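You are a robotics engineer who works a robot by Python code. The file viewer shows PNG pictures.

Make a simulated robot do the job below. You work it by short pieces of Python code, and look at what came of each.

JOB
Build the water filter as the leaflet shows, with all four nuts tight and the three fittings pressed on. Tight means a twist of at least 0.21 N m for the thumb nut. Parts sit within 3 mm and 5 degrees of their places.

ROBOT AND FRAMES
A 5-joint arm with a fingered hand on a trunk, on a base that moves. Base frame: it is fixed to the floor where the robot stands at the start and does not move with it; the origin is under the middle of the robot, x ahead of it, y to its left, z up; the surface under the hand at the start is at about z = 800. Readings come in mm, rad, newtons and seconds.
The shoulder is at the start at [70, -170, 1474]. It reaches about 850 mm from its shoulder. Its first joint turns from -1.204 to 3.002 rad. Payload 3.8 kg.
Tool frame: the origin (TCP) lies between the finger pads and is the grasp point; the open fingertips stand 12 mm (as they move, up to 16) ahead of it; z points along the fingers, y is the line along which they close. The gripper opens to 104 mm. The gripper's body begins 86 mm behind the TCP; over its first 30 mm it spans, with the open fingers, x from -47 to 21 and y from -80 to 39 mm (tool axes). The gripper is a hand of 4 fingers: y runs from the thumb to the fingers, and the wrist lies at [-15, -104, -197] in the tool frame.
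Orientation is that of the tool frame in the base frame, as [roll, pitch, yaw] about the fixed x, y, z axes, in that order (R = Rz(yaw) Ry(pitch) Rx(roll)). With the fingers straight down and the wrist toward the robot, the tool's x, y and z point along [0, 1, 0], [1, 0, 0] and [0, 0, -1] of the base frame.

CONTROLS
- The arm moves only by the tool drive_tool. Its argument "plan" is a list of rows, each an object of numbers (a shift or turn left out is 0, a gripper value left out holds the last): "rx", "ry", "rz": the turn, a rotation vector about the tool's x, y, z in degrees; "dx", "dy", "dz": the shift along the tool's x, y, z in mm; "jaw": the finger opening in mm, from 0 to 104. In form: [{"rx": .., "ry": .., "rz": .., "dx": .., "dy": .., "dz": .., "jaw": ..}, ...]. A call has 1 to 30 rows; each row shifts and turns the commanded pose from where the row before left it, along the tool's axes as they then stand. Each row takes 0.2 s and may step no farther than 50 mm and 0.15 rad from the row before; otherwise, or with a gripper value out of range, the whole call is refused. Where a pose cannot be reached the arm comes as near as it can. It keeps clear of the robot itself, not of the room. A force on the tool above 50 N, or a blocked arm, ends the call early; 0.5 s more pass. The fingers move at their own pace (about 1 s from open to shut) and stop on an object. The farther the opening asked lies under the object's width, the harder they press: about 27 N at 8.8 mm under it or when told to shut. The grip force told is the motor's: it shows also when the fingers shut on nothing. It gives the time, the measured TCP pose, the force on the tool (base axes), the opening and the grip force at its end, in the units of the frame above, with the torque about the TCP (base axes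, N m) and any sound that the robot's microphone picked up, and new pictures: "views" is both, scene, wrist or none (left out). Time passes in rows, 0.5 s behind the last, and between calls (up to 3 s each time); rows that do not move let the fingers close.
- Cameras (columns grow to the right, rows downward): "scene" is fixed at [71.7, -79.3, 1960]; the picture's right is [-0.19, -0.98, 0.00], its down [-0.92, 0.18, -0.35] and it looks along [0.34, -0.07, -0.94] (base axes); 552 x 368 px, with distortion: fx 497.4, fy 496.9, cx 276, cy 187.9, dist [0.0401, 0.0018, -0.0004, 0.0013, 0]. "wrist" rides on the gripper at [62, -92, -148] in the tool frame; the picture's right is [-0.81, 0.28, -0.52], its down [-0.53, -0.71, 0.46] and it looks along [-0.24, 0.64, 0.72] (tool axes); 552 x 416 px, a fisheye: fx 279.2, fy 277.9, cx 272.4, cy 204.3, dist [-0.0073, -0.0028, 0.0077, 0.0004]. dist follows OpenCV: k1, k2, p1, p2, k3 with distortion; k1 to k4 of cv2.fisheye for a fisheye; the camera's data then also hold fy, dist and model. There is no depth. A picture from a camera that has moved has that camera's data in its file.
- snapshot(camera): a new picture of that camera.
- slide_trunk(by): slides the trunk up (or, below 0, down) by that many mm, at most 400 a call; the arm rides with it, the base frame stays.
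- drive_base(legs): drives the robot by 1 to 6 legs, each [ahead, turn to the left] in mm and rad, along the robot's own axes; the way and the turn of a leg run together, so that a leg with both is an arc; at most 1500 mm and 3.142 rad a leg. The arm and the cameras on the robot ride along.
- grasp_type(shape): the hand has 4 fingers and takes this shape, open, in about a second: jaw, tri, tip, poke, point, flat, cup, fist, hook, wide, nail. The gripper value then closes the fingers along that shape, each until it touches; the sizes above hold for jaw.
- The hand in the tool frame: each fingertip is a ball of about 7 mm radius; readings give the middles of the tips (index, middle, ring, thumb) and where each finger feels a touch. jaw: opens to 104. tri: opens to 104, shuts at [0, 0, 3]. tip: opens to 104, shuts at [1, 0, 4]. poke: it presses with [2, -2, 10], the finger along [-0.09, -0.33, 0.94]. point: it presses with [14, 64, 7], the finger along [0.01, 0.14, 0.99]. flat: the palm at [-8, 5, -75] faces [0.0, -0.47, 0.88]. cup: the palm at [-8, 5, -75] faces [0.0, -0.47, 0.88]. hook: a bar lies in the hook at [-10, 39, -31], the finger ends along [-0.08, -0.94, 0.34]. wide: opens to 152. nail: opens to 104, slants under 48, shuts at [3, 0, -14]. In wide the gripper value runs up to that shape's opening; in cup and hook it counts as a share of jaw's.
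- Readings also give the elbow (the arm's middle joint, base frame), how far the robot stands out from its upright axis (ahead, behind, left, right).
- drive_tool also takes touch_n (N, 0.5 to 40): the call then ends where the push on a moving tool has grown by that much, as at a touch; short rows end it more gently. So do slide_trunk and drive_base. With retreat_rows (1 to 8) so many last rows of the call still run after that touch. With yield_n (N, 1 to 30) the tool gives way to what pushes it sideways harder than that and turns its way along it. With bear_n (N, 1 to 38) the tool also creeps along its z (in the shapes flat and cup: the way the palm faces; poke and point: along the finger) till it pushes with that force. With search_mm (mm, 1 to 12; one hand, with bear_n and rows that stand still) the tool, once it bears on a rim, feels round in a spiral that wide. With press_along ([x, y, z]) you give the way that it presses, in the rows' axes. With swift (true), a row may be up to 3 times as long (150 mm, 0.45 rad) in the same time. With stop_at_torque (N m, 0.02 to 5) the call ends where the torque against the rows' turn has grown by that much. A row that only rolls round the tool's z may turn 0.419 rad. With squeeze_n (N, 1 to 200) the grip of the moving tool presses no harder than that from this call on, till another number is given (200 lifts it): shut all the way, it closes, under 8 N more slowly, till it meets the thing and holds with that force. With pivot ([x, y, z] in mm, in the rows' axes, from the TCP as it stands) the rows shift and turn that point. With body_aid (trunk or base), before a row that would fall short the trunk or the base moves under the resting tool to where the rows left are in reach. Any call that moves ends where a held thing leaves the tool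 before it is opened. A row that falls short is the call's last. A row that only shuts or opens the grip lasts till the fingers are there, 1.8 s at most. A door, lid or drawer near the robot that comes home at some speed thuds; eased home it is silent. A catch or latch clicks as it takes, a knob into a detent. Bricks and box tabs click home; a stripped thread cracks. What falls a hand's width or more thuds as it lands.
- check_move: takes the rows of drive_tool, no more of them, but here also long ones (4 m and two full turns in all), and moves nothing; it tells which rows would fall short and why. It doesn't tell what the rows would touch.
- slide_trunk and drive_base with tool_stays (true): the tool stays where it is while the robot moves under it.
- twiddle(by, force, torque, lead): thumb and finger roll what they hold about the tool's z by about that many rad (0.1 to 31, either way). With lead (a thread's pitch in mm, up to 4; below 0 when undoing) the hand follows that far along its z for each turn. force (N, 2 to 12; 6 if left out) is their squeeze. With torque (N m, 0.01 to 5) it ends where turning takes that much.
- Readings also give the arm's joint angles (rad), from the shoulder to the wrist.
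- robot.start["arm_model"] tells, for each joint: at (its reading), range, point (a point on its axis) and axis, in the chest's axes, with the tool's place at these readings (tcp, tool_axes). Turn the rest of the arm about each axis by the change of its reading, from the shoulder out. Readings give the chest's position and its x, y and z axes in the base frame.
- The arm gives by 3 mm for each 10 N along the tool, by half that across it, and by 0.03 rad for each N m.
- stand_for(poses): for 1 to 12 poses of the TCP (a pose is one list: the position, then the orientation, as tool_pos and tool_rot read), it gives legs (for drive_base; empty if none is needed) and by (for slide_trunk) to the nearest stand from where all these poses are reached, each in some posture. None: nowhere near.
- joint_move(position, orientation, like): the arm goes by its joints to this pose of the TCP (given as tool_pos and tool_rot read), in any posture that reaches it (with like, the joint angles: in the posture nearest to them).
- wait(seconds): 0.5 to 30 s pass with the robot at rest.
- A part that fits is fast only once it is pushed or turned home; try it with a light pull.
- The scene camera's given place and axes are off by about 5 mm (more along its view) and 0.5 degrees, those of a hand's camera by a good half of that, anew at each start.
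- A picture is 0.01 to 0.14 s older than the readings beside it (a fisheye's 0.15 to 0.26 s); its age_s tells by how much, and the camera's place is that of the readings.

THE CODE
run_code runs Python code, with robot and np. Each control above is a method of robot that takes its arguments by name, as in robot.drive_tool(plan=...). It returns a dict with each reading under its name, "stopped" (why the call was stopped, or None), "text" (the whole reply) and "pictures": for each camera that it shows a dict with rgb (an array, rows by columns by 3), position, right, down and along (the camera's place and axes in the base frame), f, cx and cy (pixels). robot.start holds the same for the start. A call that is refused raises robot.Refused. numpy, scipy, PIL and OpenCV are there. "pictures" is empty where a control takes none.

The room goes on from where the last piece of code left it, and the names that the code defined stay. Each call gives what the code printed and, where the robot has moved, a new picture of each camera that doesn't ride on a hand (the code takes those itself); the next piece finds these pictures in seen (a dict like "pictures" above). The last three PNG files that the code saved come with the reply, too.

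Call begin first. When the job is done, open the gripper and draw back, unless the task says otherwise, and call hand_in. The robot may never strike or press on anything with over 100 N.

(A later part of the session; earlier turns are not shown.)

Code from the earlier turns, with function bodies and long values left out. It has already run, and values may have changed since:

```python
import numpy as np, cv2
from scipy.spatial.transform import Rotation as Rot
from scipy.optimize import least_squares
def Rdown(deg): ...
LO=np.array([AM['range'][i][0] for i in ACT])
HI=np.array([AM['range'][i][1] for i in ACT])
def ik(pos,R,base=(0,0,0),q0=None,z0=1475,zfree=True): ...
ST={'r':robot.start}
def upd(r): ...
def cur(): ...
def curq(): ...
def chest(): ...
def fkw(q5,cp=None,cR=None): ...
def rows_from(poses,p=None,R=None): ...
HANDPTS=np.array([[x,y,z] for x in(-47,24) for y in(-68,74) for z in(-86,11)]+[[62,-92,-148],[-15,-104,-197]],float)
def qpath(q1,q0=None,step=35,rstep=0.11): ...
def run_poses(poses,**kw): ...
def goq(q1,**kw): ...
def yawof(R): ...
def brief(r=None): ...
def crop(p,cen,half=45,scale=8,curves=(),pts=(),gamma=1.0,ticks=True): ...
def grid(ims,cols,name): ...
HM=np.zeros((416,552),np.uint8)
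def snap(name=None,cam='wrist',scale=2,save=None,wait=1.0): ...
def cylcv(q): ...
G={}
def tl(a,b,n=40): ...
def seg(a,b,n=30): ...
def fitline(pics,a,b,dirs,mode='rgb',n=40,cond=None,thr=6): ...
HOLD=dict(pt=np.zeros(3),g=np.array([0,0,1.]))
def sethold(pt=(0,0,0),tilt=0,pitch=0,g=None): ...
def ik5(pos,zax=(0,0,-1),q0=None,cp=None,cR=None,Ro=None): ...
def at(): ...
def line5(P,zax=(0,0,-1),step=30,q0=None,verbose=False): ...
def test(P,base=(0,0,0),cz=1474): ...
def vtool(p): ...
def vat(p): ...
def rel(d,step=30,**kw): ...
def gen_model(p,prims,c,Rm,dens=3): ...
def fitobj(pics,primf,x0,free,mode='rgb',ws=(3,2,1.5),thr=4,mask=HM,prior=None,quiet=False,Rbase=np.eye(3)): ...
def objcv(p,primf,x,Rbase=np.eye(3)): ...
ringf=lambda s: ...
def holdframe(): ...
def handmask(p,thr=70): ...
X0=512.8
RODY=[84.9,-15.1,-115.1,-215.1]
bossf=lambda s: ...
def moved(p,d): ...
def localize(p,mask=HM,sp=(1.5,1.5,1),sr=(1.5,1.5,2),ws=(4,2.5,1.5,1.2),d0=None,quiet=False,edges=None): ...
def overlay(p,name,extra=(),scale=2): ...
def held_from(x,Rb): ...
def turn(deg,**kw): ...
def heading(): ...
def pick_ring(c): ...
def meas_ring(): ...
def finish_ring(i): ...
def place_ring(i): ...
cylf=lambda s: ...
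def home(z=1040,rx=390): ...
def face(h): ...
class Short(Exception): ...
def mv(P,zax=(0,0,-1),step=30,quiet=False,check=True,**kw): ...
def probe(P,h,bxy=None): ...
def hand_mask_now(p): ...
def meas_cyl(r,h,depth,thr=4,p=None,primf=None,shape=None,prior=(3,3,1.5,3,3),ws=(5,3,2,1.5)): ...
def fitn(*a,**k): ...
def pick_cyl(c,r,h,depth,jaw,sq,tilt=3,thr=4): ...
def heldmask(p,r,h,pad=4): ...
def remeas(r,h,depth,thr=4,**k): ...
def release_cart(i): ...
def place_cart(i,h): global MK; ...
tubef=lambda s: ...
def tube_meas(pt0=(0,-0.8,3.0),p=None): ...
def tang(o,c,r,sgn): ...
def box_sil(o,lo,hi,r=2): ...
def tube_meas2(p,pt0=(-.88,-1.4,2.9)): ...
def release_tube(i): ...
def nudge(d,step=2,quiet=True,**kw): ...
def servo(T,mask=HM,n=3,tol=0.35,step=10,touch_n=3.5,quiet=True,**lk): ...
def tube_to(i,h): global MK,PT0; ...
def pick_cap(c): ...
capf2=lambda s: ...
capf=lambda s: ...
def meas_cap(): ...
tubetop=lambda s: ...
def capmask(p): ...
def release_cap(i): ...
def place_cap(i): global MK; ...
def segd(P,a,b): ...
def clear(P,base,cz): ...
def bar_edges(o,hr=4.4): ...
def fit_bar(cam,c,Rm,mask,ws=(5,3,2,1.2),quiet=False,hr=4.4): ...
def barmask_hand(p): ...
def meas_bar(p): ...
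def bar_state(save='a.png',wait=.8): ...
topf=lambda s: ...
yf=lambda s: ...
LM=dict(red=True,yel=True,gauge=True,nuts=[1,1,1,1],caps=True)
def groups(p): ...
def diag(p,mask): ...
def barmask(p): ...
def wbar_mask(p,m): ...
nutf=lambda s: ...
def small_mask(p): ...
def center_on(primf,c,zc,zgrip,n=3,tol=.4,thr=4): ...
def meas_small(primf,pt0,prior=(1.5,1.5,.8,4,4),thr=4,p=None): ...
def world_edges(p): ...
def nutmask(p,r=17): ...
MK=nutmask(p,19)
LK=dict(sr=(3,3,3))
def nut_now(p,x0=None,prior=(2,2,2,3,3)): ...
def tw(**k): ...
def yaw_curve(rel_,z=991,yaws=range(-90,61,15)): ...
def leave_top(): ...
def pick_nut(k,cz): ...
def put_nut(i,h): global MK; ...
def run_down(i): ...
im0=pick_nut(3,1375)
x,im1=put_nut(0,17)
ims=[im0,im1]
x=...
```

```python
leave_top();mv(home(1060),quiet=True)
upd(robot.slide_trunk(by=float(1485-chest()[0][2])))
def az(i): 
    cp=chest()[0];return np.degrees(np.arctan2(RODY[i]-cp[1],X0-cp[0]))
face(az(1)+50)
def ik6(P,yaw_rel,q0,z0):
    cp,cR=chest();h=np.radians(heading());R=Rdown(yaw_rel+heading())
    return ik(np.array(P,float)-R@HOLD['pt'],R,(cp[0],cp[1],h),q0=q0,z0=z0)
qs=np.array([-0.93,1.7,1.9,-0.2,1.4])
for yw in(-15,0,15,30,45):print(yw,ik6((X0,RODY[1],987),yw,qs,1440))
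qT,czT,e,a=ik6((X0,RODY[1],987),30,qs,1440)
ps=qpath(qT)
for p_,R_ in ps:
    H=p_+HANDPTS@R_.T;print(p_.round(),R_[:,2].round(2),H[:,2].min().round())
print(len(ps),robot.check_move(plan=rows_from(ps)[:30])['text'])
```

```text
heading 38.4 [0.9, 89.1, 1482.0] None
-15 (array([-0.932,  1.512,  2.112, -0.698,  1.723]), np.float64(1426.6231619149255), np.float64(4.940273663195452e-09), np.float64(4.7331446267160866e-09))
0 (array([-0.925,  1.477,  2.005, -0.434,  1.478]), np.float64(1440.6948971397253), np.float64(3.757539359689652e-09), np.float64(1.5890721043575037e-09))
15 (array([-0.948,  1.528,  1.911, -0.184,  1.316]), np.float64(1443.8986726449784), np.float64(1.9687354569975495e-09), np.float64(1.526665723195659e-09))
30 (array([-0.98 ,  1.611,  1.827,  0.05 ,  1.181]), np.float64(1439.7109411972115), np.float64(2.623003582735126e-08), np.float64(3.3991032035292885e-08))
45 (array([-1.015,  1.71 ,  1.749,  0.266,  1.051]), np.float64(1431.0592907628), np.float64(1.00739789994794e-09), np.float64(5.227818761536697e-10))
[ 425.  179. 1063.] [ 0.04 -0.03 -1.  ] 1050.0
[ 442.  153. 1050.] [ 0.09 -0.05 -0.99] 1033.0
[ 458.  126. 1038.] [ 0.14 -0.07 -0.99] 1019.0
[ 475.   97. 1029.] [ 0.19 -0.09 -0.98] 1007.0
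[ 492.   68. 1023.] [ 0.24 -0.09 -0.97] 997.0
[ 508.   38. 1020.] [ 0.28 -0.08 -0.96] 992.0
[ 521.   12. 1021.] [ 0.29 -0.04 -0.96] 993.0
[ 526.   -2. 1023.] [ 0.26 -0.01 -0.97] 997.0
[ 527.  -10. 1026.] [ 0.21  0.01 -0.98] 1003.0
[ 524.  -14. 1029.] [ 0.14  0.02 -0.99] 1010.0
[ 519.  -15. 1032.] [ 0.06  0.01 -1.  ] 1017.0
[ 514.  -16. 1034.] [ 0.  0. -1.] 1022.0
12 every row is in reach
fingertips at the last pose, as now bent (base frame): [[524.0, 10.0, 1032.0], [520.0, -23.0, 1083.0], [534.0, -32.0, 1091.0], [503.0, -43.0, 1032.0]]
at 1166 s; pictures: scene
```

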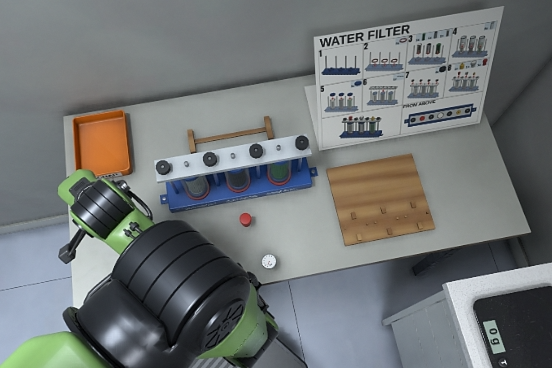

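```python
h1=heading();face(h1+22)
goq(qT);brief()
face(h1);brief()
def go6(P,yaw_rel,step=8,rstep=5,**kw):
    """straight move of the held point to P, hand turned to yaw_rel (robot frame), fingers down"""
    p,R=cur();a0=at();Rt=Rdown(yaw_rel+heading());rv=Rot.from_matrix(Rt@R.T).as_rotvec();P=np.array(P,float)
    n=max(1,int(np.ceil(np.linalg.norm(P-a0)/step)),int(np.ceil(np.degrees(np.linalg.norm(rv))/rstep)))
    ps=[]
    for t in np.arange(1,n+1)/n:
        Rr=Rot.from_rotvec(rv*t).as_matrix()@R;ps.append((a0+(P-a0)*t-Rr@HOLD['pt'],Rr))
    t=robot.check_move(plan=rows_from(ps)[:30])['text'].split('\n')[0]
    if not t.startswith('every'):raise Short(t)
    r=run_poses(ps,**kw);brief();return r
r=upd(robot.slide_trunk(by=float(1010-at()[2])));brief()
p=localize(snap(),HM,**LK);overlay(p,'a.png');print(ST['r']['text'])
```

```text
heading 60.6 [1.2, 89.0, 1482.0] None
t 1171.5 pos [515.5, 185.2, 1033.7] z [-0.001  0.001 -1.   ] yaw 90.3 F [0.6, -0.4, -0.7] M [-0.03, 0.0, -0.03] op 41.4 gf 0.1 q [-0.977  1.614  1.827  0.049  1.189] cz 1482.1 
heading 38.4 [1.2, 89.8, 1482.1] None
t 1173.3 pos [515.3, -16.7, 1035.0] z [-0.003  0.002 -1.   ] yaw 68.1 F [0.0, -0.6, 1.3] M [-0.02, 0.0, -0.01] op 41.4 gf 0.0 q [-0.977  1.614  1.826  0.051  1.189] cz 1482.1 
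t 1174.1 pos [514.6, -17.0, 1013.1] z [-0.     0.002 -1.   ] yaw 68.2 F [-0.3, 0.5, -0.1] M [0.02, -0.01, -0.03] op 41.4 gf 0.0 q [-0.977  1.614  1.824  0.051  1.19 ] cz 1460.5 
loc d [-1.574 -0.579 -1.911 -1.171 -1.606  1.504] n 423 inl 388 med 0.19 | held at [ 511.745  -15.944 1009.267] tilt [0.066 0.039]
time: 1175.1
tool_pos: [515.1, -15.9, 1013.2]
tool_rot: [-3.141, -0.001, 2.761]
wrist_force: [0.6, 0.8, 0.0]
mean force: [-0.08, -0.1, -0.03]
moment: [0.04, -0.01, -0.05]
opening: 41.4
grasp_force: 0.1
shape: tip
fingertips: [[0.1, 28.0, 3.4], [-8.9, -3.8, -47.1], [-25.3, -7.1, -54.7], [0.0, -29.0, 3.4]]
joint angles: [-0.977, 1.614, 0.0, 1.826, 0.0, 0.051, 1.189]
elbow: [391.7, -249.9, 1443.3]
trunk travel left (down, up): [-914.0, 26.0]
robot x, y, heading: [-0.5, 90.9, 0.671]
stands out: [390.0, 272.0, 309.0, 569.0]
chest position: [0.6, 88.9, 1462.2]
chest axes: [[0.7838, 0.621, 0.0], [-0.621, 0.7838, 0.0003], [0.0002, -0.0002, 1.0]]
at 1175 s; pictures: scene, a.png
```

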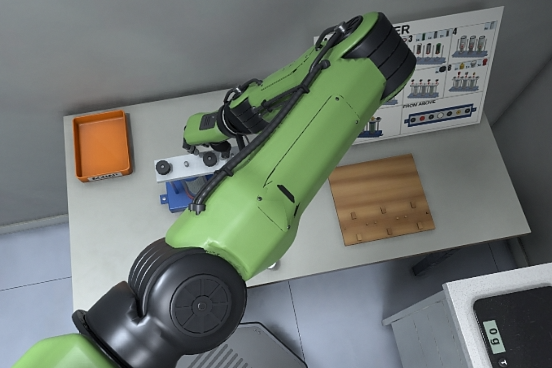

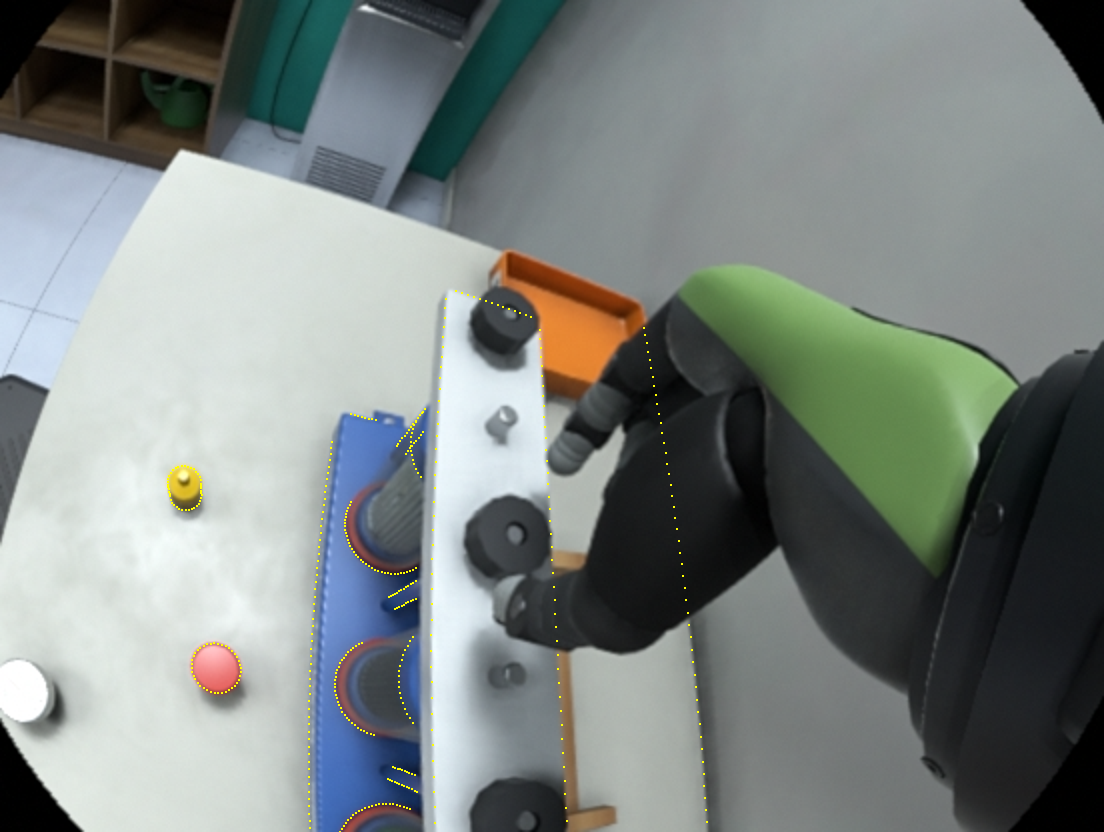

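```python
def meanM(n=5):
    Ms=[];Fs=[]
    for i in range(n):
        r=upd(robot.wait(seconds=.5));Ms.append(r['moment']);Fs.append(r['wrist_force'])
    return np.mean(Ms,0),np.mean(Fs,0)
def over_nut(i,zg=987.5):
    T=np.array([X0,RODY[i]])
    p=localize(snap(),HM,**LK);v=vat(p);nudge([T[0]-v[0],T[1]-v[1],0])
    r=upd(robot.slide_trunk(by=float(zg-v[2]),touch_n=4));assert not r['stopped'],r['stopped']
    for k in range(3):
        p=localize(snap(wait=.7),nutmask(p,19),**LK);x,im=nut_now(p,(X0,RODY[i],986.8),prior=(1,1,1,1,1));v=vat(p)
        e=np.r_[(T+x[:2])/2-v[:2],zg-v[2]];print('err',e)
        if (np.linalg.norm(e[:2])<.6 and abs(e[2])<1) or k==2:break
        nudge(e,touch_n=4)
    return im
sethold((0.5,-.3,3.7))
im0=over_nut(1)
upd(robot.drive_tool(plan=[dict(jaw=0)],squeeze_n=24));M0,F0=meanM();brief();print(M0,F0)
def turn_steps(n,deg,stop=0.28):
    for k in range(n):
        r=upd(robot.drive_tool(plan=[dict(rz=deg)],pivot=[float(HOLD['pt'][0]),float(HOLD['pt'][1]),0.],stop_at_torque=0.3))
        M,F=meanM(3);print('yaw %.1f'%(yawof(cur()[1])-heading()),'M',M,'F',F,'op',ST['r']['opening'],'cz',chest()[0][2],r['stopped'] or '', [l for l in r['text'].split('\n') if 'reach' in l or 'sound' in l or 'crack' in l])
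        if abs(M[2])>=stop or r['stopped']:break
turn_steps(5,2.5)
p=snap(wait=0);im1=crop(p,(265,258),45,7,gamma=.6);grid([im0,im1],2,'a.png');brief()
```

```text
loc d [-1.376 -0.734 -1.95  -1.16  -1.332  1.49 ] n 419 inl 375 med 0.19 | held at [ 511.792  -16.258 1009.203] tilt [0.051 0.044]
loc d [-1.832  1.285 -0.226 -0.085 -2.75   0.991] n 411 inl 371 med 0.21 | held at [512.893 -16.157 987.711] tilt [0.046 0.032]
[511.953 -15.581 987.419   0.374  -0.1     0.   ] n 80 med 0.25
err [-0.517  0.817 -0.211]
loc d [-1.351  0.028 -1.45  -0.919 -1.21  -0.416] n 412 inl 382 med 0.19 | held at [512.035 -15.242 987.822] tilt [0.086 0.005]
[511.762 -15.795 987.645  -0.193  -0.286   0.   ] n 69 med 0.3
err [ 0.246 -0.206 -0.322]
t 1185.4 pos [515.4, -15.3, 992.3] z [-0.002  0.003 -1.   ] yaw 68.1 F [3.3, 0.9, 0.3] M [0.02, -0.01, 0.02] op 21.7 gf 24.2 q [-0.976  1.614  1.826  0.049  1.189] cz 1440.0 
   | mean force: [2.35, -0.38, 0.14]
   | touch: [[1.4, 15.2, 5.0], -, -, [0.5, -13.7, 2.5]]
[ 0.052 -0.022  0.006] [2.6  0.22 0.08]
yaw 27.3 M [0.013 0.    0.063] F [ 1.8 -2.6  1.1] op 21.5 cz 1440.6  []
yaw 24.9 M [-0.01   0.003  0.11 ] F [ 1.667 -3.167  2.667] op 21.8 cz 1440.6  []
yaw 22.4 M [-0.03   0.03   0.103] F [ 2.633 -3.333  5.   ] op 22.6 cz 1440.7  []
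yaw 22.4 M [-0.023  0.     0.113] F [ 2.633 -3.967  4.533] op 22.6 cz 1440.7  []
yaw 20.0 M [0.003 0.037 0.12 ] F [ 1.9   -3.433  4.133] op 22.6 cz 1439.3  []
t 1195.2 pos [515.2, -14.6, 990.6] z [-0.     0.002 -1.   ] yaw 58.4 F [2.6, -4.0, 4.0] M [-0.02, 0.02, 0.13] op 22.6 gf 24.2 q [-0.955  1.567  1.881 -0.103  1.285] cz 1439.3 
   | mean force: [1.17, -2.76, 4.33]
   | touch: [[0.8, 12.8, 3.1], -, -, [1.1, -15.4, 1.7]]
at 1195 s; pictures: scene, a.png
```

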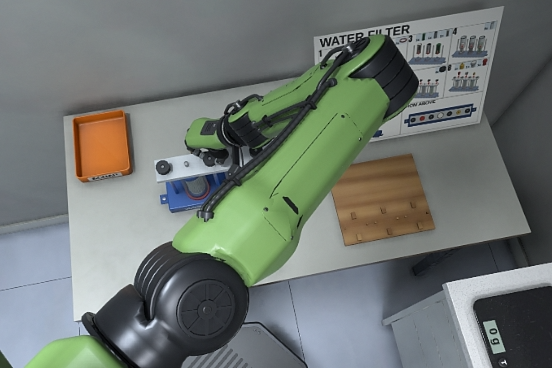

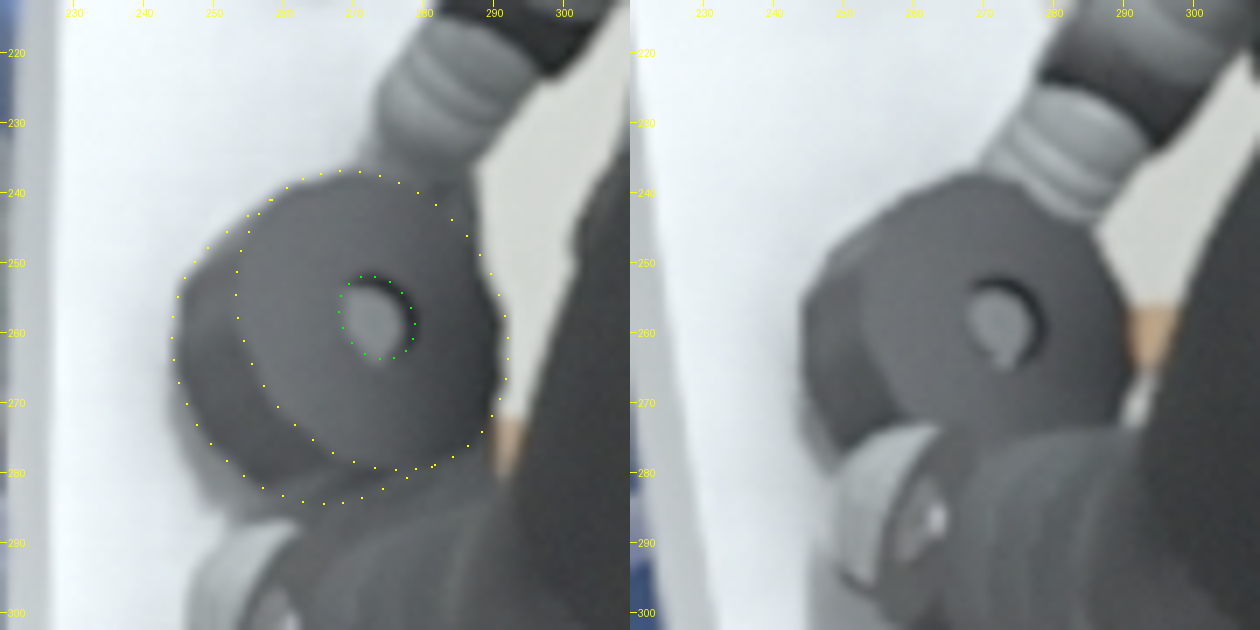

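```python
def turn_steps(n,deg,stop=0.28,ymin=-14,pics=None):
    M=np.zeros(3)
    for k in range(n):
        if yawof(cur()[1])-heading()-deg<ymin:break
        r=upd(robot.drive_tool(plan=[dict(rz=deg/2)]*2,pivot=[float(HOLD['pt'][0]),float(HOLD['pt'][1]),0.],stop_at_torque=0.3))
        M,F=meanM(4);print('yaw %.1f'%(yawof(cur()[1])-heading()),'M',M,'F',F,'op',ST['r']['opening'],'cz',chest()[0][2],r['stopped'] or '', [l for l in r['text'].split('\n') if 'reach' in l or 'sound' in l or 'crack' in l])
        if pics is not None:pics.append(crop(snap(wait=0),(268,258),32,7,gamma=.6))
        if abs(M[2])>=stop or r['stopped']:break
    return M[2]
pics=[crop(p,(268,258),32,7,gamma=.6)]
turn_steps(7,5,pics=pics);grid(pics,4,'a.png');brief()
```

```text
yaw 15.2 M [-0.007  0.     0.163] F [ 0.375 -2.05   3.25 ] op 22.4 cz 1439.7  []
yaw 10.0 M [-0.013  0.015  0.147] F [ 0.    -2.275  3.85 ] op 22.4 cz 1440.0  []
yaw 5.1 M [0.02  0.005 0.18 ] F [-0.475 -0.025  1.15 ] op 22.4 cz 1440.1  []
yaw -0.1 M [ 0.035 -0.048  0.16 ] F [0.2  0.1  0.45] op 22.6 cz 1438.2  []
yaw -2.3 M [ 0.057 -0.055  0.215] F [ 2.025 -1.025  0.25 ] op 22.5 cz 1439.2  []
yaw -4.7 M [ 0.038 -0.043  0.193] F [ 1.45   2.55  -0.075] op 21.5 cz 1441.4  []
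yaw -7.5 M [ 0.035 -0.04   0.203] F [ 0.775  6.475 -4.1  ] op 21.0 cz 1440.9  []
t 1215.0 pos [514.6, -16.3, 992.6] z [ 0.001  0.012 -1.   ] yaw 30.9 F [0.3, 7.7, -4.2] M [0.02, -0.03, 0.19] op 21.0 gf 24.1 q [-0.911  1.45   2.042 -0.541  1.559] cz 1440.9 
   | mean force: [1.14, 6.22, -3.86]
   | touch: [[0.8, 14.6, 3.8], -, -, [2.7, -12.9, 2.0]]
at 1215 s; pictures: scene, a.png
```

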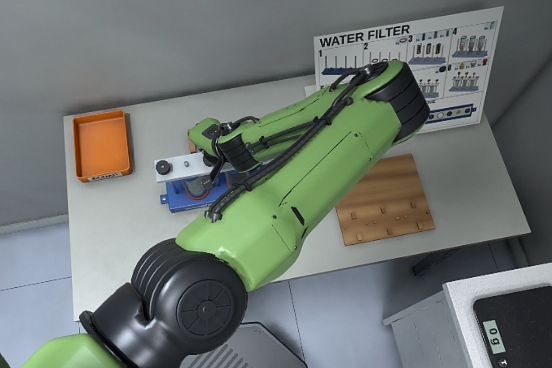

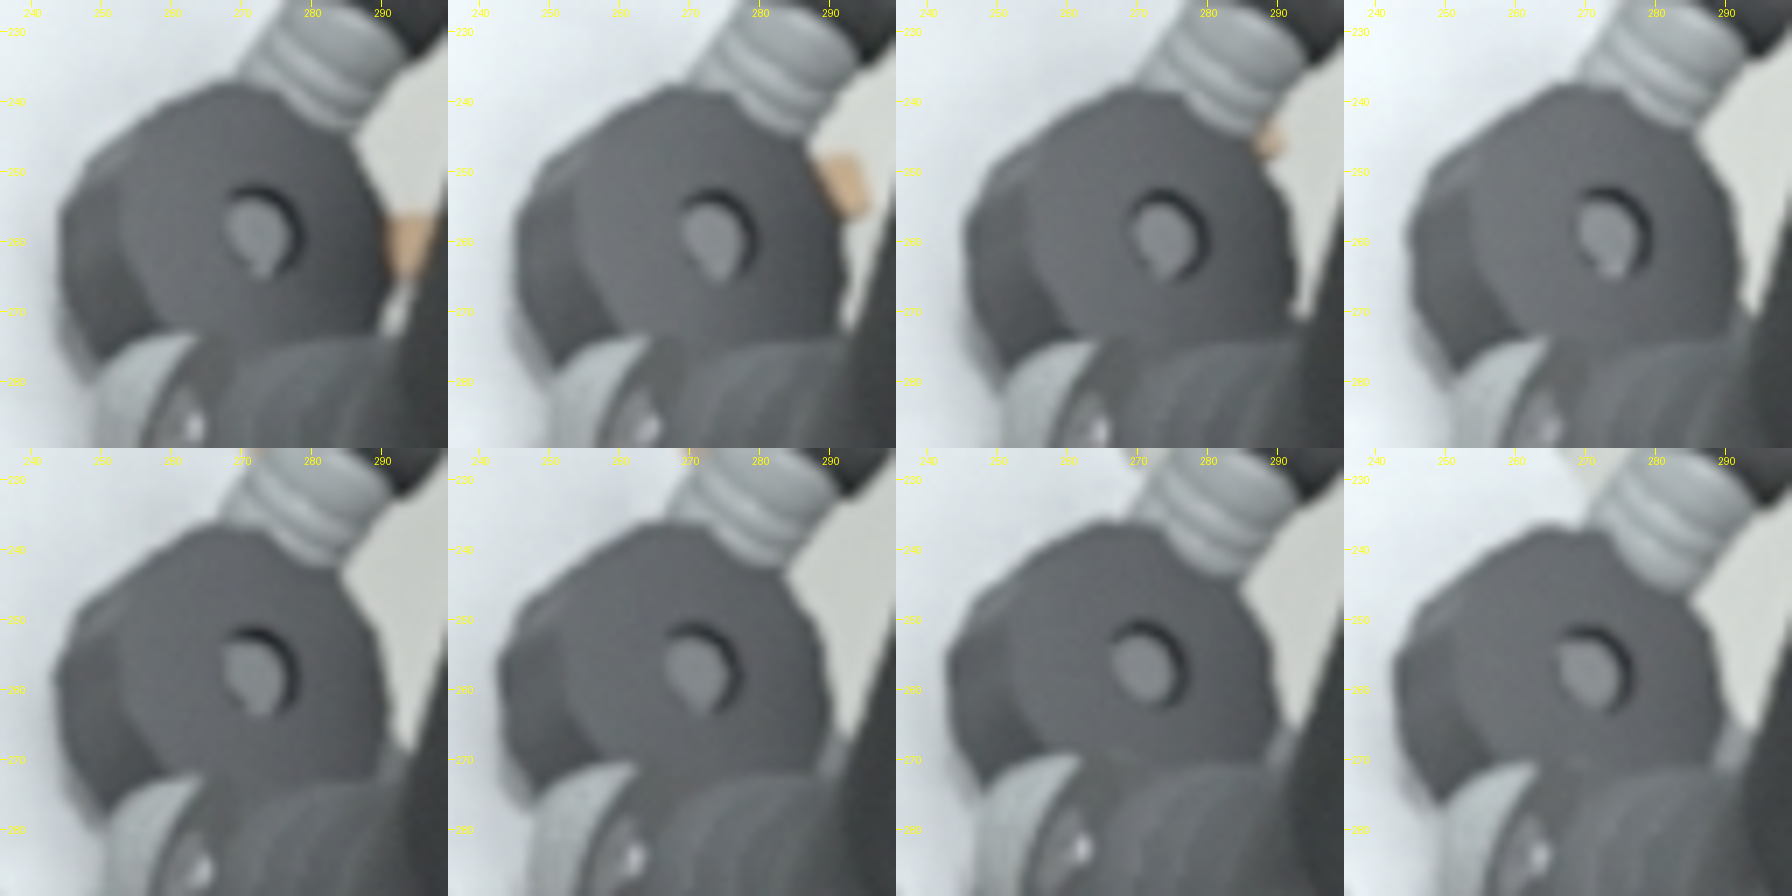

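```python
def recenter(i,zg=987.5,n=3):
    T=np.array([X0,RODY[i]])
    for k in range(n):
        p=snap(wait=.7);p=localize(p,nutmask(p,19),quiet=True,**LK);x,im=nut_now(p,(X0,RODY[i],986.8),prior=(1,1,1,1,1));v=vat(p)
        e=np.r_[(T+x[:2])/2-v[:2],zg-v[2]];print('err',e)
        assert np.linalg.norm(e)<6
        if (np.linalg.norm(e[:2])<.6 and abs(e[2])<1) or k==n-1:break
        nudge(e,touch_n=4)
    return im
def rewind(i,yw=42):
    upd(robot.drive_tool(plan=[dict(jaw=42)]))
    r=go6(at(),yw,touch_n=5);assert not r['stopped']
    return recenter(i)
def grip():
    upd(robot.drive_tool(plan=[dict(jaw=0)],squeeze_n=26));M0,F0=meanM(4);print('gripped',ST['r']['opening'],M0,F0)
rewind(1);grip()
pics=[crop(snap(wait=0),(268,258),32,7,gamma=.6)]
turn_steps(9,5,stop=.285,ymin=0,pics=pics);grid(pics,5,'a.png');brief()
```

```text
Traceback (most recent call last):
  File "code98", line 17, in <module>
    rewind(1);grip()
    ~~~~~~^^^
  File "code98", line 13, in rewind
    r=go6(at(),yw,touch_n=5);assert not r['stopped']
  File "code95", line 13, in go6
    if not t.startswith('every'):raise Short(t)
                                 ^^^^^^^^^^^^^^
Short: would fall short: row 3, 6 (row 3: the arm can't take that pose from this posture; short by 2.0 mm and 0.087 rad; no clear posture reaches the last pose from here; with body_aid the robot looks for a place from which the rows are in reach)
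at 1218 s; pictures: scene
```

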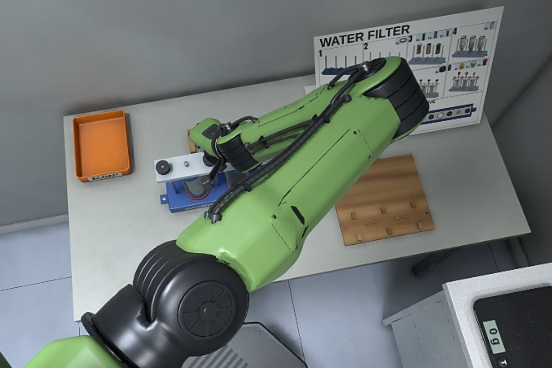

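```python
def yaw_path(yw,xy=None,rstep=4):
    p,R=cur();q=curq();pm,Rm,_=fkw(q);off=p-pm;a0=at();xy=a0[:2] if xy is None else np.array(xy,float)
    y0=yawof(R)-heading();n=max(1,int(np.ceil(abs(yw-y0)/rstep-1e-6)),int(np.ceil(np.linalg.norm(xy-a0[:2])/8)));ps=[]
    for t in np.arange(1,n+1)/n:
        Rt=Rdown(y0+(yw-y0)*t+heading());T=a0[:2]+(xy-a0[:2])*t
        def f(x):
            p_,R_,_=fkw(x);return np.r_[((p_+off+R_@HOLD['pt'])[:2]-T)/100,Rot.from_matrix(Rt.T@R_).as_rotvec(),1e-4*(x-q)]
        s=least_squares(f,q,bounds=(LO,HI));assert np.linalg.norm(s.fun[:5])<2e-3,s.fun
        q=s.x;p_,R_,_=fkw(q);ps.append((p_+off,R_))
    return ps
brief()
ps=yaw_path(31,None);print([round(float(p_[2]),1) for p_,R_ in ps]);print(robot.check_move(plan=rows_from(ps))['text'])
```

```text
t 1217.7 pos [513.7, -17.9, 994.4] z [-0.003  0.005 -1.   ] yaw 30.4 F [-0.5, 0.2, 0.0] M [-0.02, 0.0, 0.01] op 44.1 gf 0.0 q [-0.92   1.473  2.049 -0.559  1.585] cz 1439.1 
   | mean force: [0.48, 1.05, -1.41]
[991.7, 989.3, 987.6, 986.6, 986.2, 986.3, 986.9, 988.0, 989.4, 991.1]
every row is in reach
fingertips at the last pose, as now bent (base frame): [[523.0, 8.0, 987.0], [520.0, -25.0, 1039.0], [534.0, -33.0, 1046.0], [503.0, -45.0, 988.0]]
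at 1218 s; pictures: scene
```

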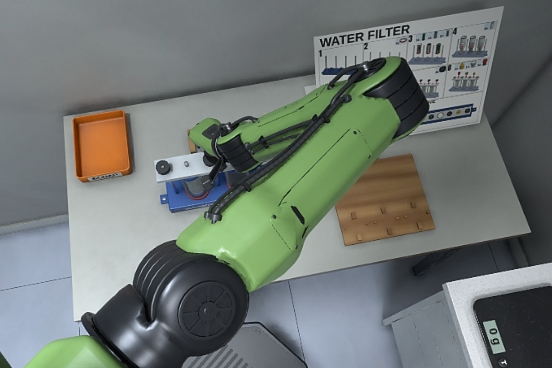

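```python
def recenter(i,zg=988,n=3):
    T=np.array([X0,RODY[i]])
    for k in range(n):
        p=snap(wait=.7);p=localize(p,nutmask(p,19),quiet=True,**LK);x,im=nut_now(p,(X0,RODY[i],986.8),prior=(1,1,1,1,1));v=vat(p)
        e=np.r_[(T+x[:2])/2-v[:2],zg-v[2]];print('err',e)
        assert np.linalg.norm(e[:2])<4.5 and abs(e[2])<12
        if (np.linalg.norm(e[:2])<.7 and abs(e[2])<1.2) or k==n-1:break
        z0=at()[2]
        if np.linalg.norm(e[:2])>=.5:
            ps=yaw_path(yawof(cur()[1])-heading(),at()[:2]+e[:2]);dz=ps[-1][0][2]-cur()[0][2];run_poses(ps);e[2]-=dz
        if abs(e[2])>.8:upd(robot.slide_trunk(by=float(e[2])))
    return im
def rewind(i,yw=29):
    upd(robot.drive_tool(plan=[dict(jaw=42)]))
    upd(robot.slide_trunk(by=4))
    r=run_poses(yaw_path(yw),touch_n=5);assert not r['stopped']
    return recenter(i)
rewind(1);grip()
pics=[crop(snap(wait=0),(268,258),32,7,gamma=.6)]
turn_steps(9,4.5,stop=.285,ymin=-1,pics=pics);grid(pics,4,'a.png');brief()
```

```text
[511.921 -15.697 987.368   0.14   -0.379   0.   ] n 77 med 0.23
err [ 1.256  2.588 -2.191]
[512.057 -15.622 987.202   0.     -0.306   0.   ] n 66 med 0.25
err [0.457 0.13  0.007]
gripped 23.4 [ 0.007 -0.02  -0.115] [ 1.55  -1.975  1.875]
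yaw 25.1 M [-0.003  0.02  -0.012] F [ 0.8   -3.125  4.05 ] op 22.9 cz 1440.6  []
yaw 20.6 M [-0.03   0.027  0.13 ] F [ 0.25  -3.225  7.975] op 22.1 cz 1440.6  []
yaw 18.5 M [-0.033  0.02   0.23 ] F [ 0.1   -4.375  8.8  ] op 22.5 cz 1440.7  []
yaw 14.3 M [0.007 0.028 0.223] F [ 0.15  -4.125  7.5  ] op 22.2 cz 1440.6  []
yaw 9.7 M [ 0.028 -0.028  0.26 ] F [-0.6   -3.025  5.5  ] op 22.2 cz 1440.6  []
yaw 5.1 M [ 0.033 -0.015  0.265] F [0.175 2.225 0.975] op 22.2 cz 1441.4  []
yaw 0.8 M [ 0.045 -0.04   0.277] F [ 0.375  3.85  -0.175] op 22.2 cz 1440.7  []
t 1246.7 pos [514.3, -14.5, 991.8] z [ 0.003  0.002 -1.   ] yaw 39.2 F [0.6, 3.1, -0.2] M [0.05, -0.01, 0.28] op 22.2 gf 26.0 q [-0.922  1.478  2.002 -0.422  1.466] cz 1440.7 
   | mean force: [0.49, 3.92, 0.35]
   | touch: [[0.1, 13.5, 2.5], -, -, [0.6, -13.9, 1.7]]
at 1247 s; pictures: scene, a.png
```

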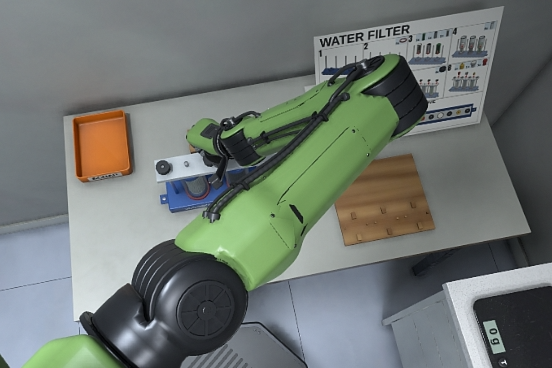

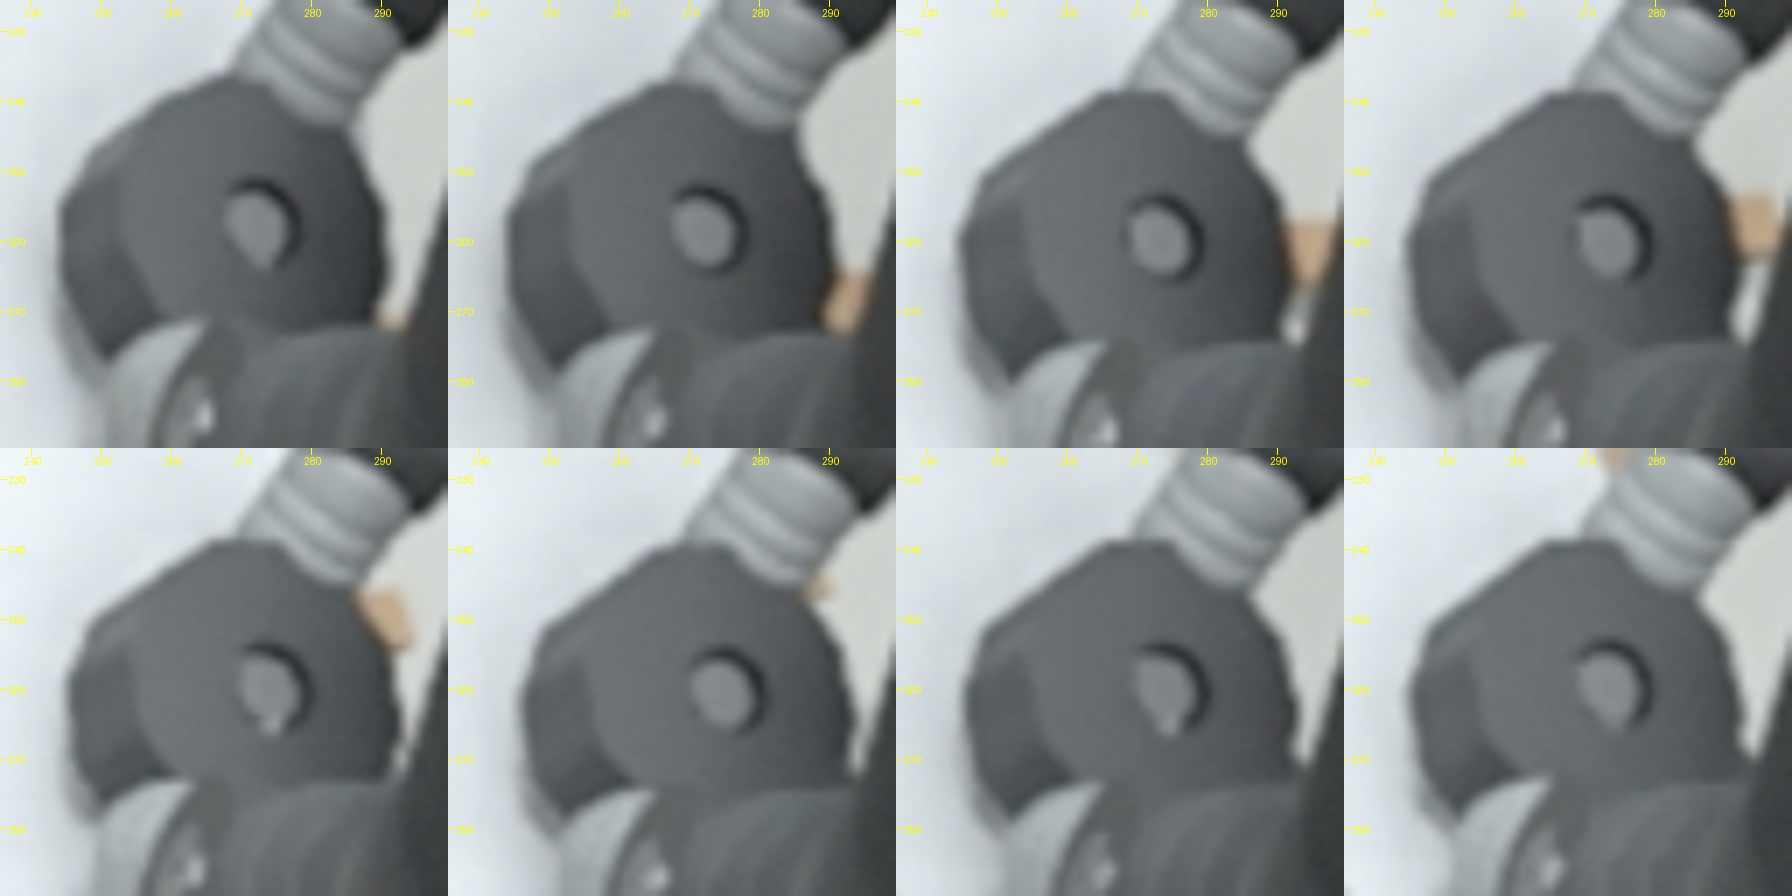

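```python
def goto_nut(i):
    upd(robot.drive_tool(plan=[dict(jaw=42)]))
    upd(robot.slide_trunk(by=float(min(1486-chest()[0][2],1024-at()[2]))))
    run_poses(yaw_path(29));assert at()[2]>1014,at()
    face(az(i)+50)
    ps=yaw_path(29,(X0,RODY[i]));assert min(p_[2] for p_,R_ in ps)>1012,[p_[2] for p_,R_ in ps]
    run_poses(ps)
    if at()[2]>1012:upd(robot.slide_trunk(by=float(1008-at()[2])))
    p=localize(snap(),HM,**LK);v=vat(p);e=np.array([X0,RODY[i]])-v[:2];assert np.linalg.norm(e)<6
    run_poses(yaw_path(29,at()[:2]+e));dz=v[2]-(p['tool'][0]+p['tool'][1]@HOLD['pt'])[2]
    r=upd(robot.slide_trunk(by=float(988-at()[2]-dz),touch_n=4));assert not r['stopped'],r['stopped']
    return recenter(i)
def tighten(i,stop=.275,strokes=4):
    pics=[]
    for s in range(strokes):
        if s:rewind(i)
        grip();pp=[]
        m=turn_steps(9,4.5,stop=stop,ymin=-1,pics=pp);pics+=pp[-3:]
        if m>=stop:break
    grid(pics,3,'a.png');return m
goto_nut(2);print(tighten(2))
```

```text
heading 28.3 [1.6, 91.3, 1476.8] None
loc d [-0.834  0.624 -0.382 -0.66  -0.756 -0.583] n 545 inl 458 med 0.21 | held at [ 510.164 -114.679 1006.818] tilt [0.309 0.027]
[ 512.349 -115.664  987.213    0.176    0.135    0.   ] n 74 med 0.23
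err [-0.311  0.813  0.108]
[ 512.411 -115.58   987.053   -0.039    0.042    0.   ] n 70 med 0.21
err [-0.609 -0.122  0.229]
gripped 21.1 [ 0.003 -0.007  0.013] [ 0.075  1.075 -0.175]
yaw 24.6 M [-0.035  0.03   0.005] F [-1.5   -3.8    7.625] op 21.7 cz 1429.1  []
yaw 22.4 M [-0.045  0.015  0.06 ] F [-2.5  -5.3   9.15] op 21.6 cz 1429.1  []
yaw 17.7 M [-0.04   0.068  0.048] F [-1.725 -5.525 11.175] op 21.0 cz 1431.6  []
yaw 15.2 M [-0.028  0.043  0.002] F [-3.    -5.325 10.375] op 21.4 cz 1431.6  []
yaw 11.0 M [-0.053  0.045  0.065] F [-2.175 -5.35  11.45 ] op 21.6 cz 1431.6  []
yaw 6.5 M [-0.058  0.078  0.05 ] F [-3.15  -6.825 14.2  ] op 21.7 cz 1430.3  []
yaw 1.9 M [-0.018  0.03   0.095] F [-1.25  -5.325  8.475] op 20.4 cz 1431.2  []
[ 512.334 -115.695  987.299   -0.14    -0.314    0.   ] n 69 med 0.23
err [-3.231 -1.18  -6.133]
[ 512.328 -115.566  987.127   -0.162   -0.464    0.   ] n 72 med 0.23
err [0.011 0.383 0.314]
gripped 21.9 [ 0.025 -0.028  0.022] [ 0.675 -1.25  -0.35 ]
yaw 24.8 M [-0.022  0.038  0.087] F [-1.    -4.075  4.8  ] op 22.2 cz 1429.9  []
yaw 22.6 M [-0.075  0.045  0.122] F [-0.45  -5.1    5.275] op 22.1 cz 1432.2  []
yaw 18.3 M [-0.045  0.075  0.14 ] F [-3.25  -6.2    8.025] op 22.3 cz 1431.6  []
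yaw 15.8 M [-0.07   0.088  0.098] F [-4.075 -7.45  10.8  ] op 22.5 cz 1431.2  []
yaw 11.5 M [-0.093  0.13   0.152] F [-5.575 -8.525 11.375] op 22.4 cz 1430.4  []
yaw 7.0 M [-0.053  0.1    0.148] F [-4.25 -6.4   8.7 ] op 22.2 cz 1431.7  []
yaw 2.5 M [-0.04   0.073  0.15 ] F [-5.225 -7.075  8.65 ] op 22.0 cz 1430.7  []
[ 512.206 -115.644  987.311   -0.213   -0.445    0.   ] n 70 med 0.24
err [-2.71  -0.991 -5.45 ]
[ 512.271 -115.33   987.122   -0.044   -0.498    0.   ] n 70 med 0.24
err [ 0.032 -0.771  0.004]
[ 512.233 -115.612  987.251   -0.115   -0.466    0.   ] n 73 med 0.24
err [-0.038  0.366  0.438]
gripped 21.9 [ 0.013 -0.03  -0.088] [ 1.825 -2.225 -0.2  ]
yaw 24.6 M [-0.02   0.005  0.048] F [ 1.3   -3.775  4.05 ] op 21.4 cz 1432.9  []
yaw 22.4 M [-0.038  0.01   0.165] F [ 0.275 -5.3    6.45 ] op 20.7 cz 1432.9  []
yaw 18.0 M [-0.095  0.075  0.203] F [-1.575 -8.375  9.85 ] op 21.4 cz 1431.8  []
yaw 13.8 M [-0.048  0.053  0.242] F [-0.825 -9.1    9.925] op 23.1 cz 1431.9  []
yaw 11.3 M [-0.048  0.09   0.258] F [ -0.8   -11.775  11.55 ] op 22.9 cz 1432.0  []
yaw 6.7 M [-0.065  0.052  0.048] F [-1.225 -7.3    9.1  ] op 22.1 cz 1431.3  []
yaw 2.5 M [-0.05   0.068  0.222] F [-0.4   -6.525  8.6  ] op 22.0 cz 1430.8  []
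[ 512.334 -115.612  987.172    0.098    0.111    0.   ] n 73 med 0.18
err [-3.485 -0.111 -6.423]
[ 512.279 -115.642  987.183    0.392   -0.116    0.   ] n 73 med 0.23
err [-0.265 -0.278 -0.301]
gripped 20.1 [ 0.015 -0.005 -0.03 ] [0.55  0.775 0.05 ]
yaw 24.9 M [-0.003  0.005  0.015] F [-1.175 -1.6    4.55 ] op 19.9 cz 1431.1  []
yaw 22.4 M [-0.022  0.04   0.092] F [-1.5   -2.325  6.75 ] op 19.8 cz 1431.1  []
yaw 18.3 M [-0.05   0.033  0.23 ] F [-2.25  -3.6    9.225] op 19.8 cz 1432.6  []
yaw 16.4 M [-0.04   0.055  0.277] F [-1.575 -3.425  9.25 ] op 19.4 cz 1432.6  []
0.27749999999999997
at 1367 s; pictures: scene, a.png
```

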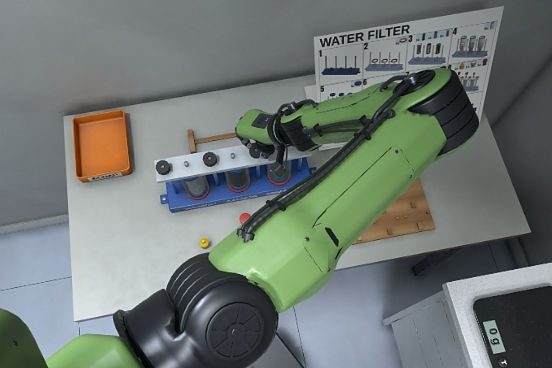

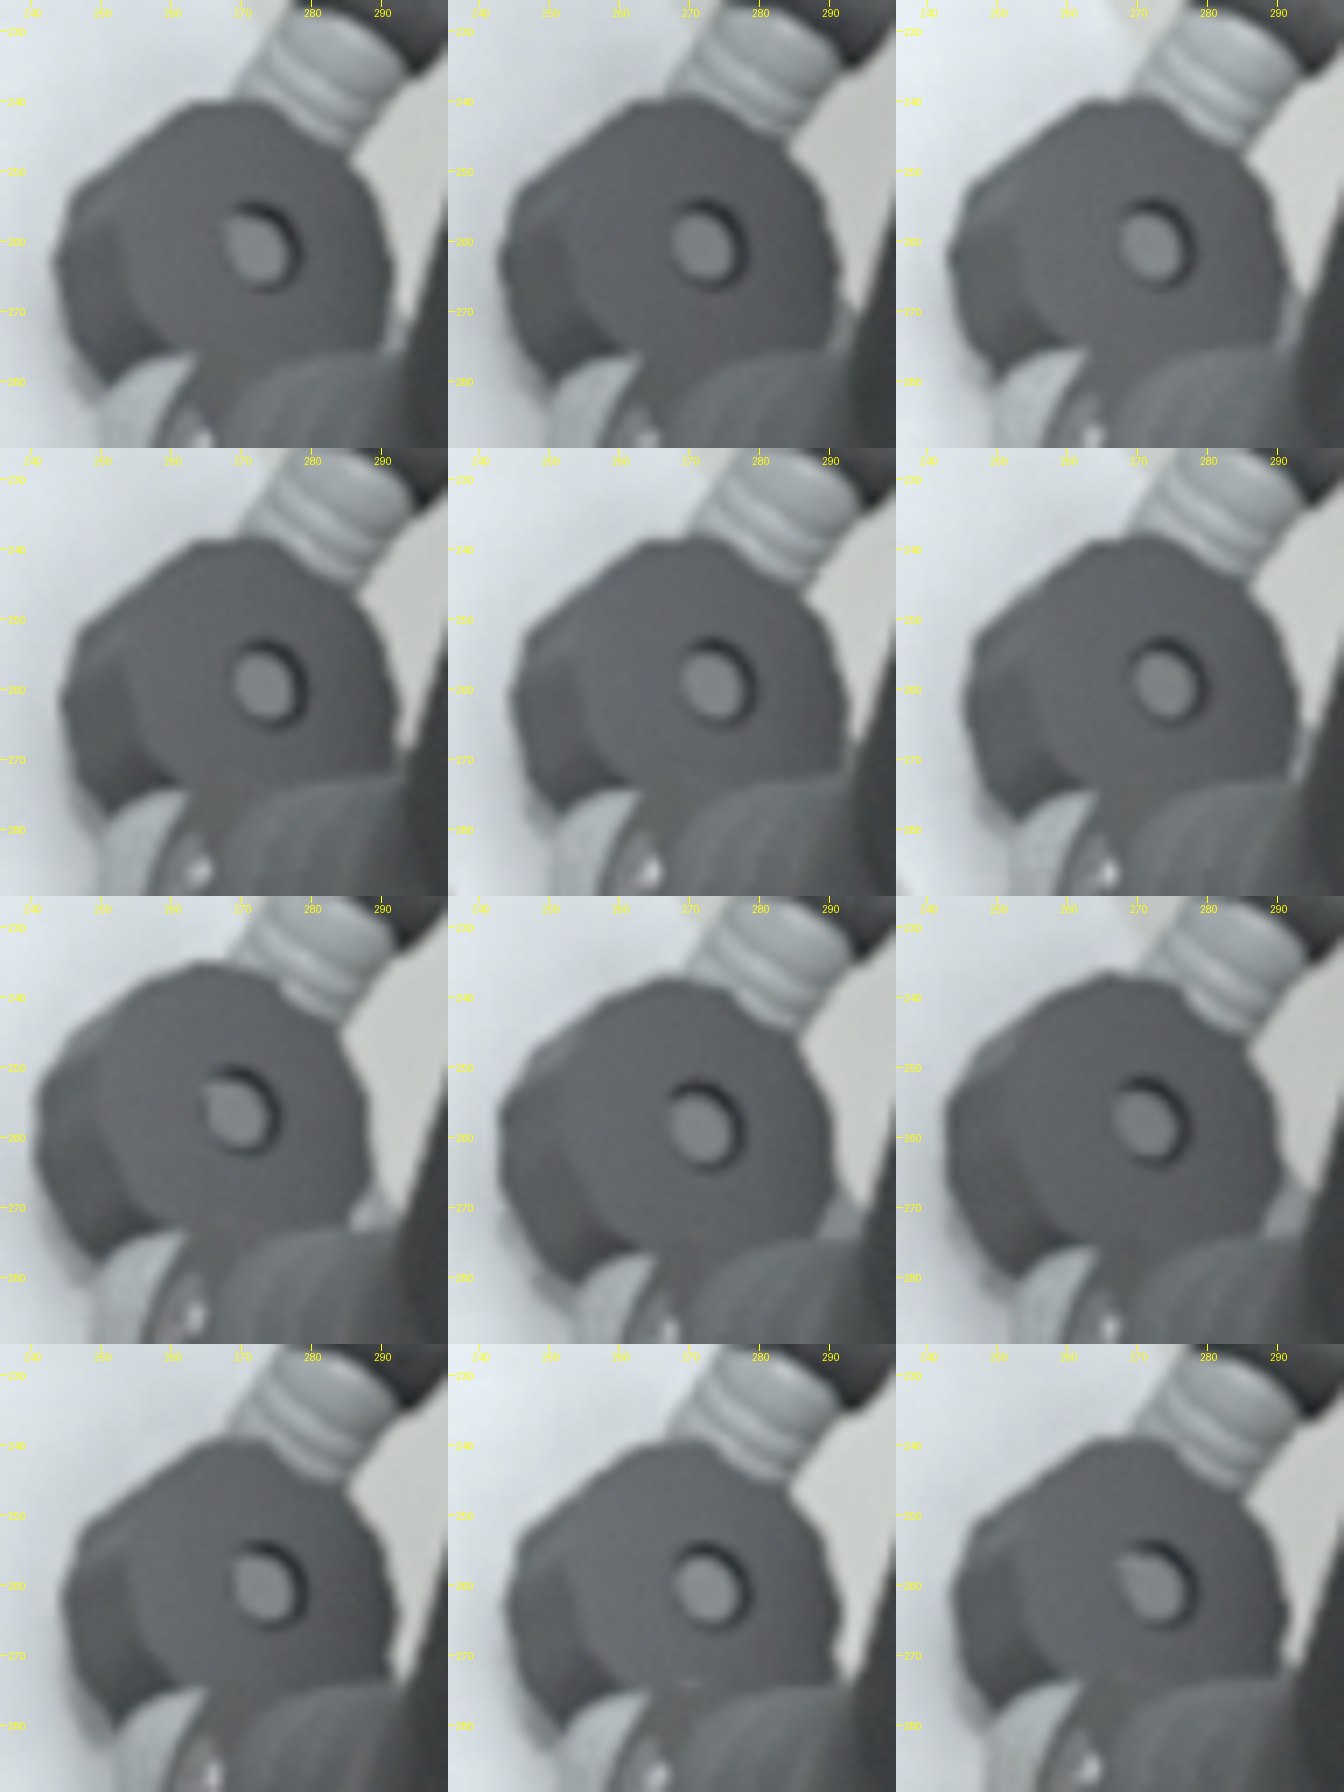

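```python
upd(robot.drive_tool(plan=[dict(jaw=42)]))
def curve(dist,ang,yaws):
    r_=np.array([dist*np.cos(np.radians(ang)),-dist*np.sin(np.radians(ang)),991.7]);q0=np.array([-0.98,1.6,1.8,0.05,1.2]);z0=1440;out=[]
    for yw in yaws:
        q,cz,e,a=ik(r_,Rdown(yw),q0=q0,z0=z0)
        if e<.5 and a<.3:q0=q;z0=cz;out.append(cz)
        else:out.append(np.nan)
    return np.array(out)
Y=np.arange(35,-41,-5)
print('      ',Y)
for dist in(513,523,552,596):
    for ang in(48,52,55,58):print(dist,ang,np.round(curve(dist,ang,Y)-1400).astype(float))
```

```text
[ 35  30  25  20  15  10   5   0  -5 -10 -15 -20 -25 -30 -35 -40]
513 48 [30. 32. 33. 33. 33. 32. 30. 27. 22. 16. 10.  4. -0.  1. nan nan]
513 52 [52. 55. 57. 59. 61. 61. 61. 60. 58. 54. 49. 41. 32. 22. 15. nan]
513 55 [67. 70. 74. 77. 79. 81. 83. 84. 85. 84. 83. 79. 73. 62. 45. 29.]
513 58 [80. 84. 88. nan nan nan nan nan nan nan nan nan nan nan nan nan]
523 48 [27. 29. 30. 31. 31. 30. 28. 25. 21. 16. 10.  5.  2.  4. nan nan]
523 52 [49. 52. 55. 57. 58. 59. 59. 58. 56. 52. 47. 40. 31. 23. 18. nan]
523 55 [64. 67. 71. 74. 77. 79. 81. 81. 82. 81. 79. 74. 68. 57. 43. 31.]
523 58 [77. 81. 85. 89. nan nan nan nan nan nan nan nan nan nan nan 89.]
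552 48 [16. 19. 21. 23. 23. 23. 22. 20. 18. 14. 11.  8.  7. 12. nan nan]
552 52 [39. 42. 45. 48. 50. 51. 51. 51. 49. 46. 42. 36. 31. 26. 25. nan]
552 55 [53. 57. 61. 65. 68. 70. 72. 73. 73. 71. 69. 64. 58. 49. 41. 37.]
552 58 [66. 71. 76. 80. 84. 88. nan nan nan nan nan nan 89. 85. 74. 60.]
596 48 [-7. -2.  1.  4.  7.  8.  9.  9.  8.  7.  7.  7. 11. 19. nan nan]
596 52 [16. 21. 26. 29. 32. 35. 36. 36. 36. 35. 32. 30. 28. 28. 31. nan]
596 55 [31. 37. 41. 46. 50. 53. 55. 57. 57. 56. 54. 51. 48. 44. 41. 42.]
596 58 [44. 50. 56. 61. 65. 69. 73. 76. 77. 78. 78. 75. 72. 67. 60. 55.]
at 1369 s; pictures: scene
```

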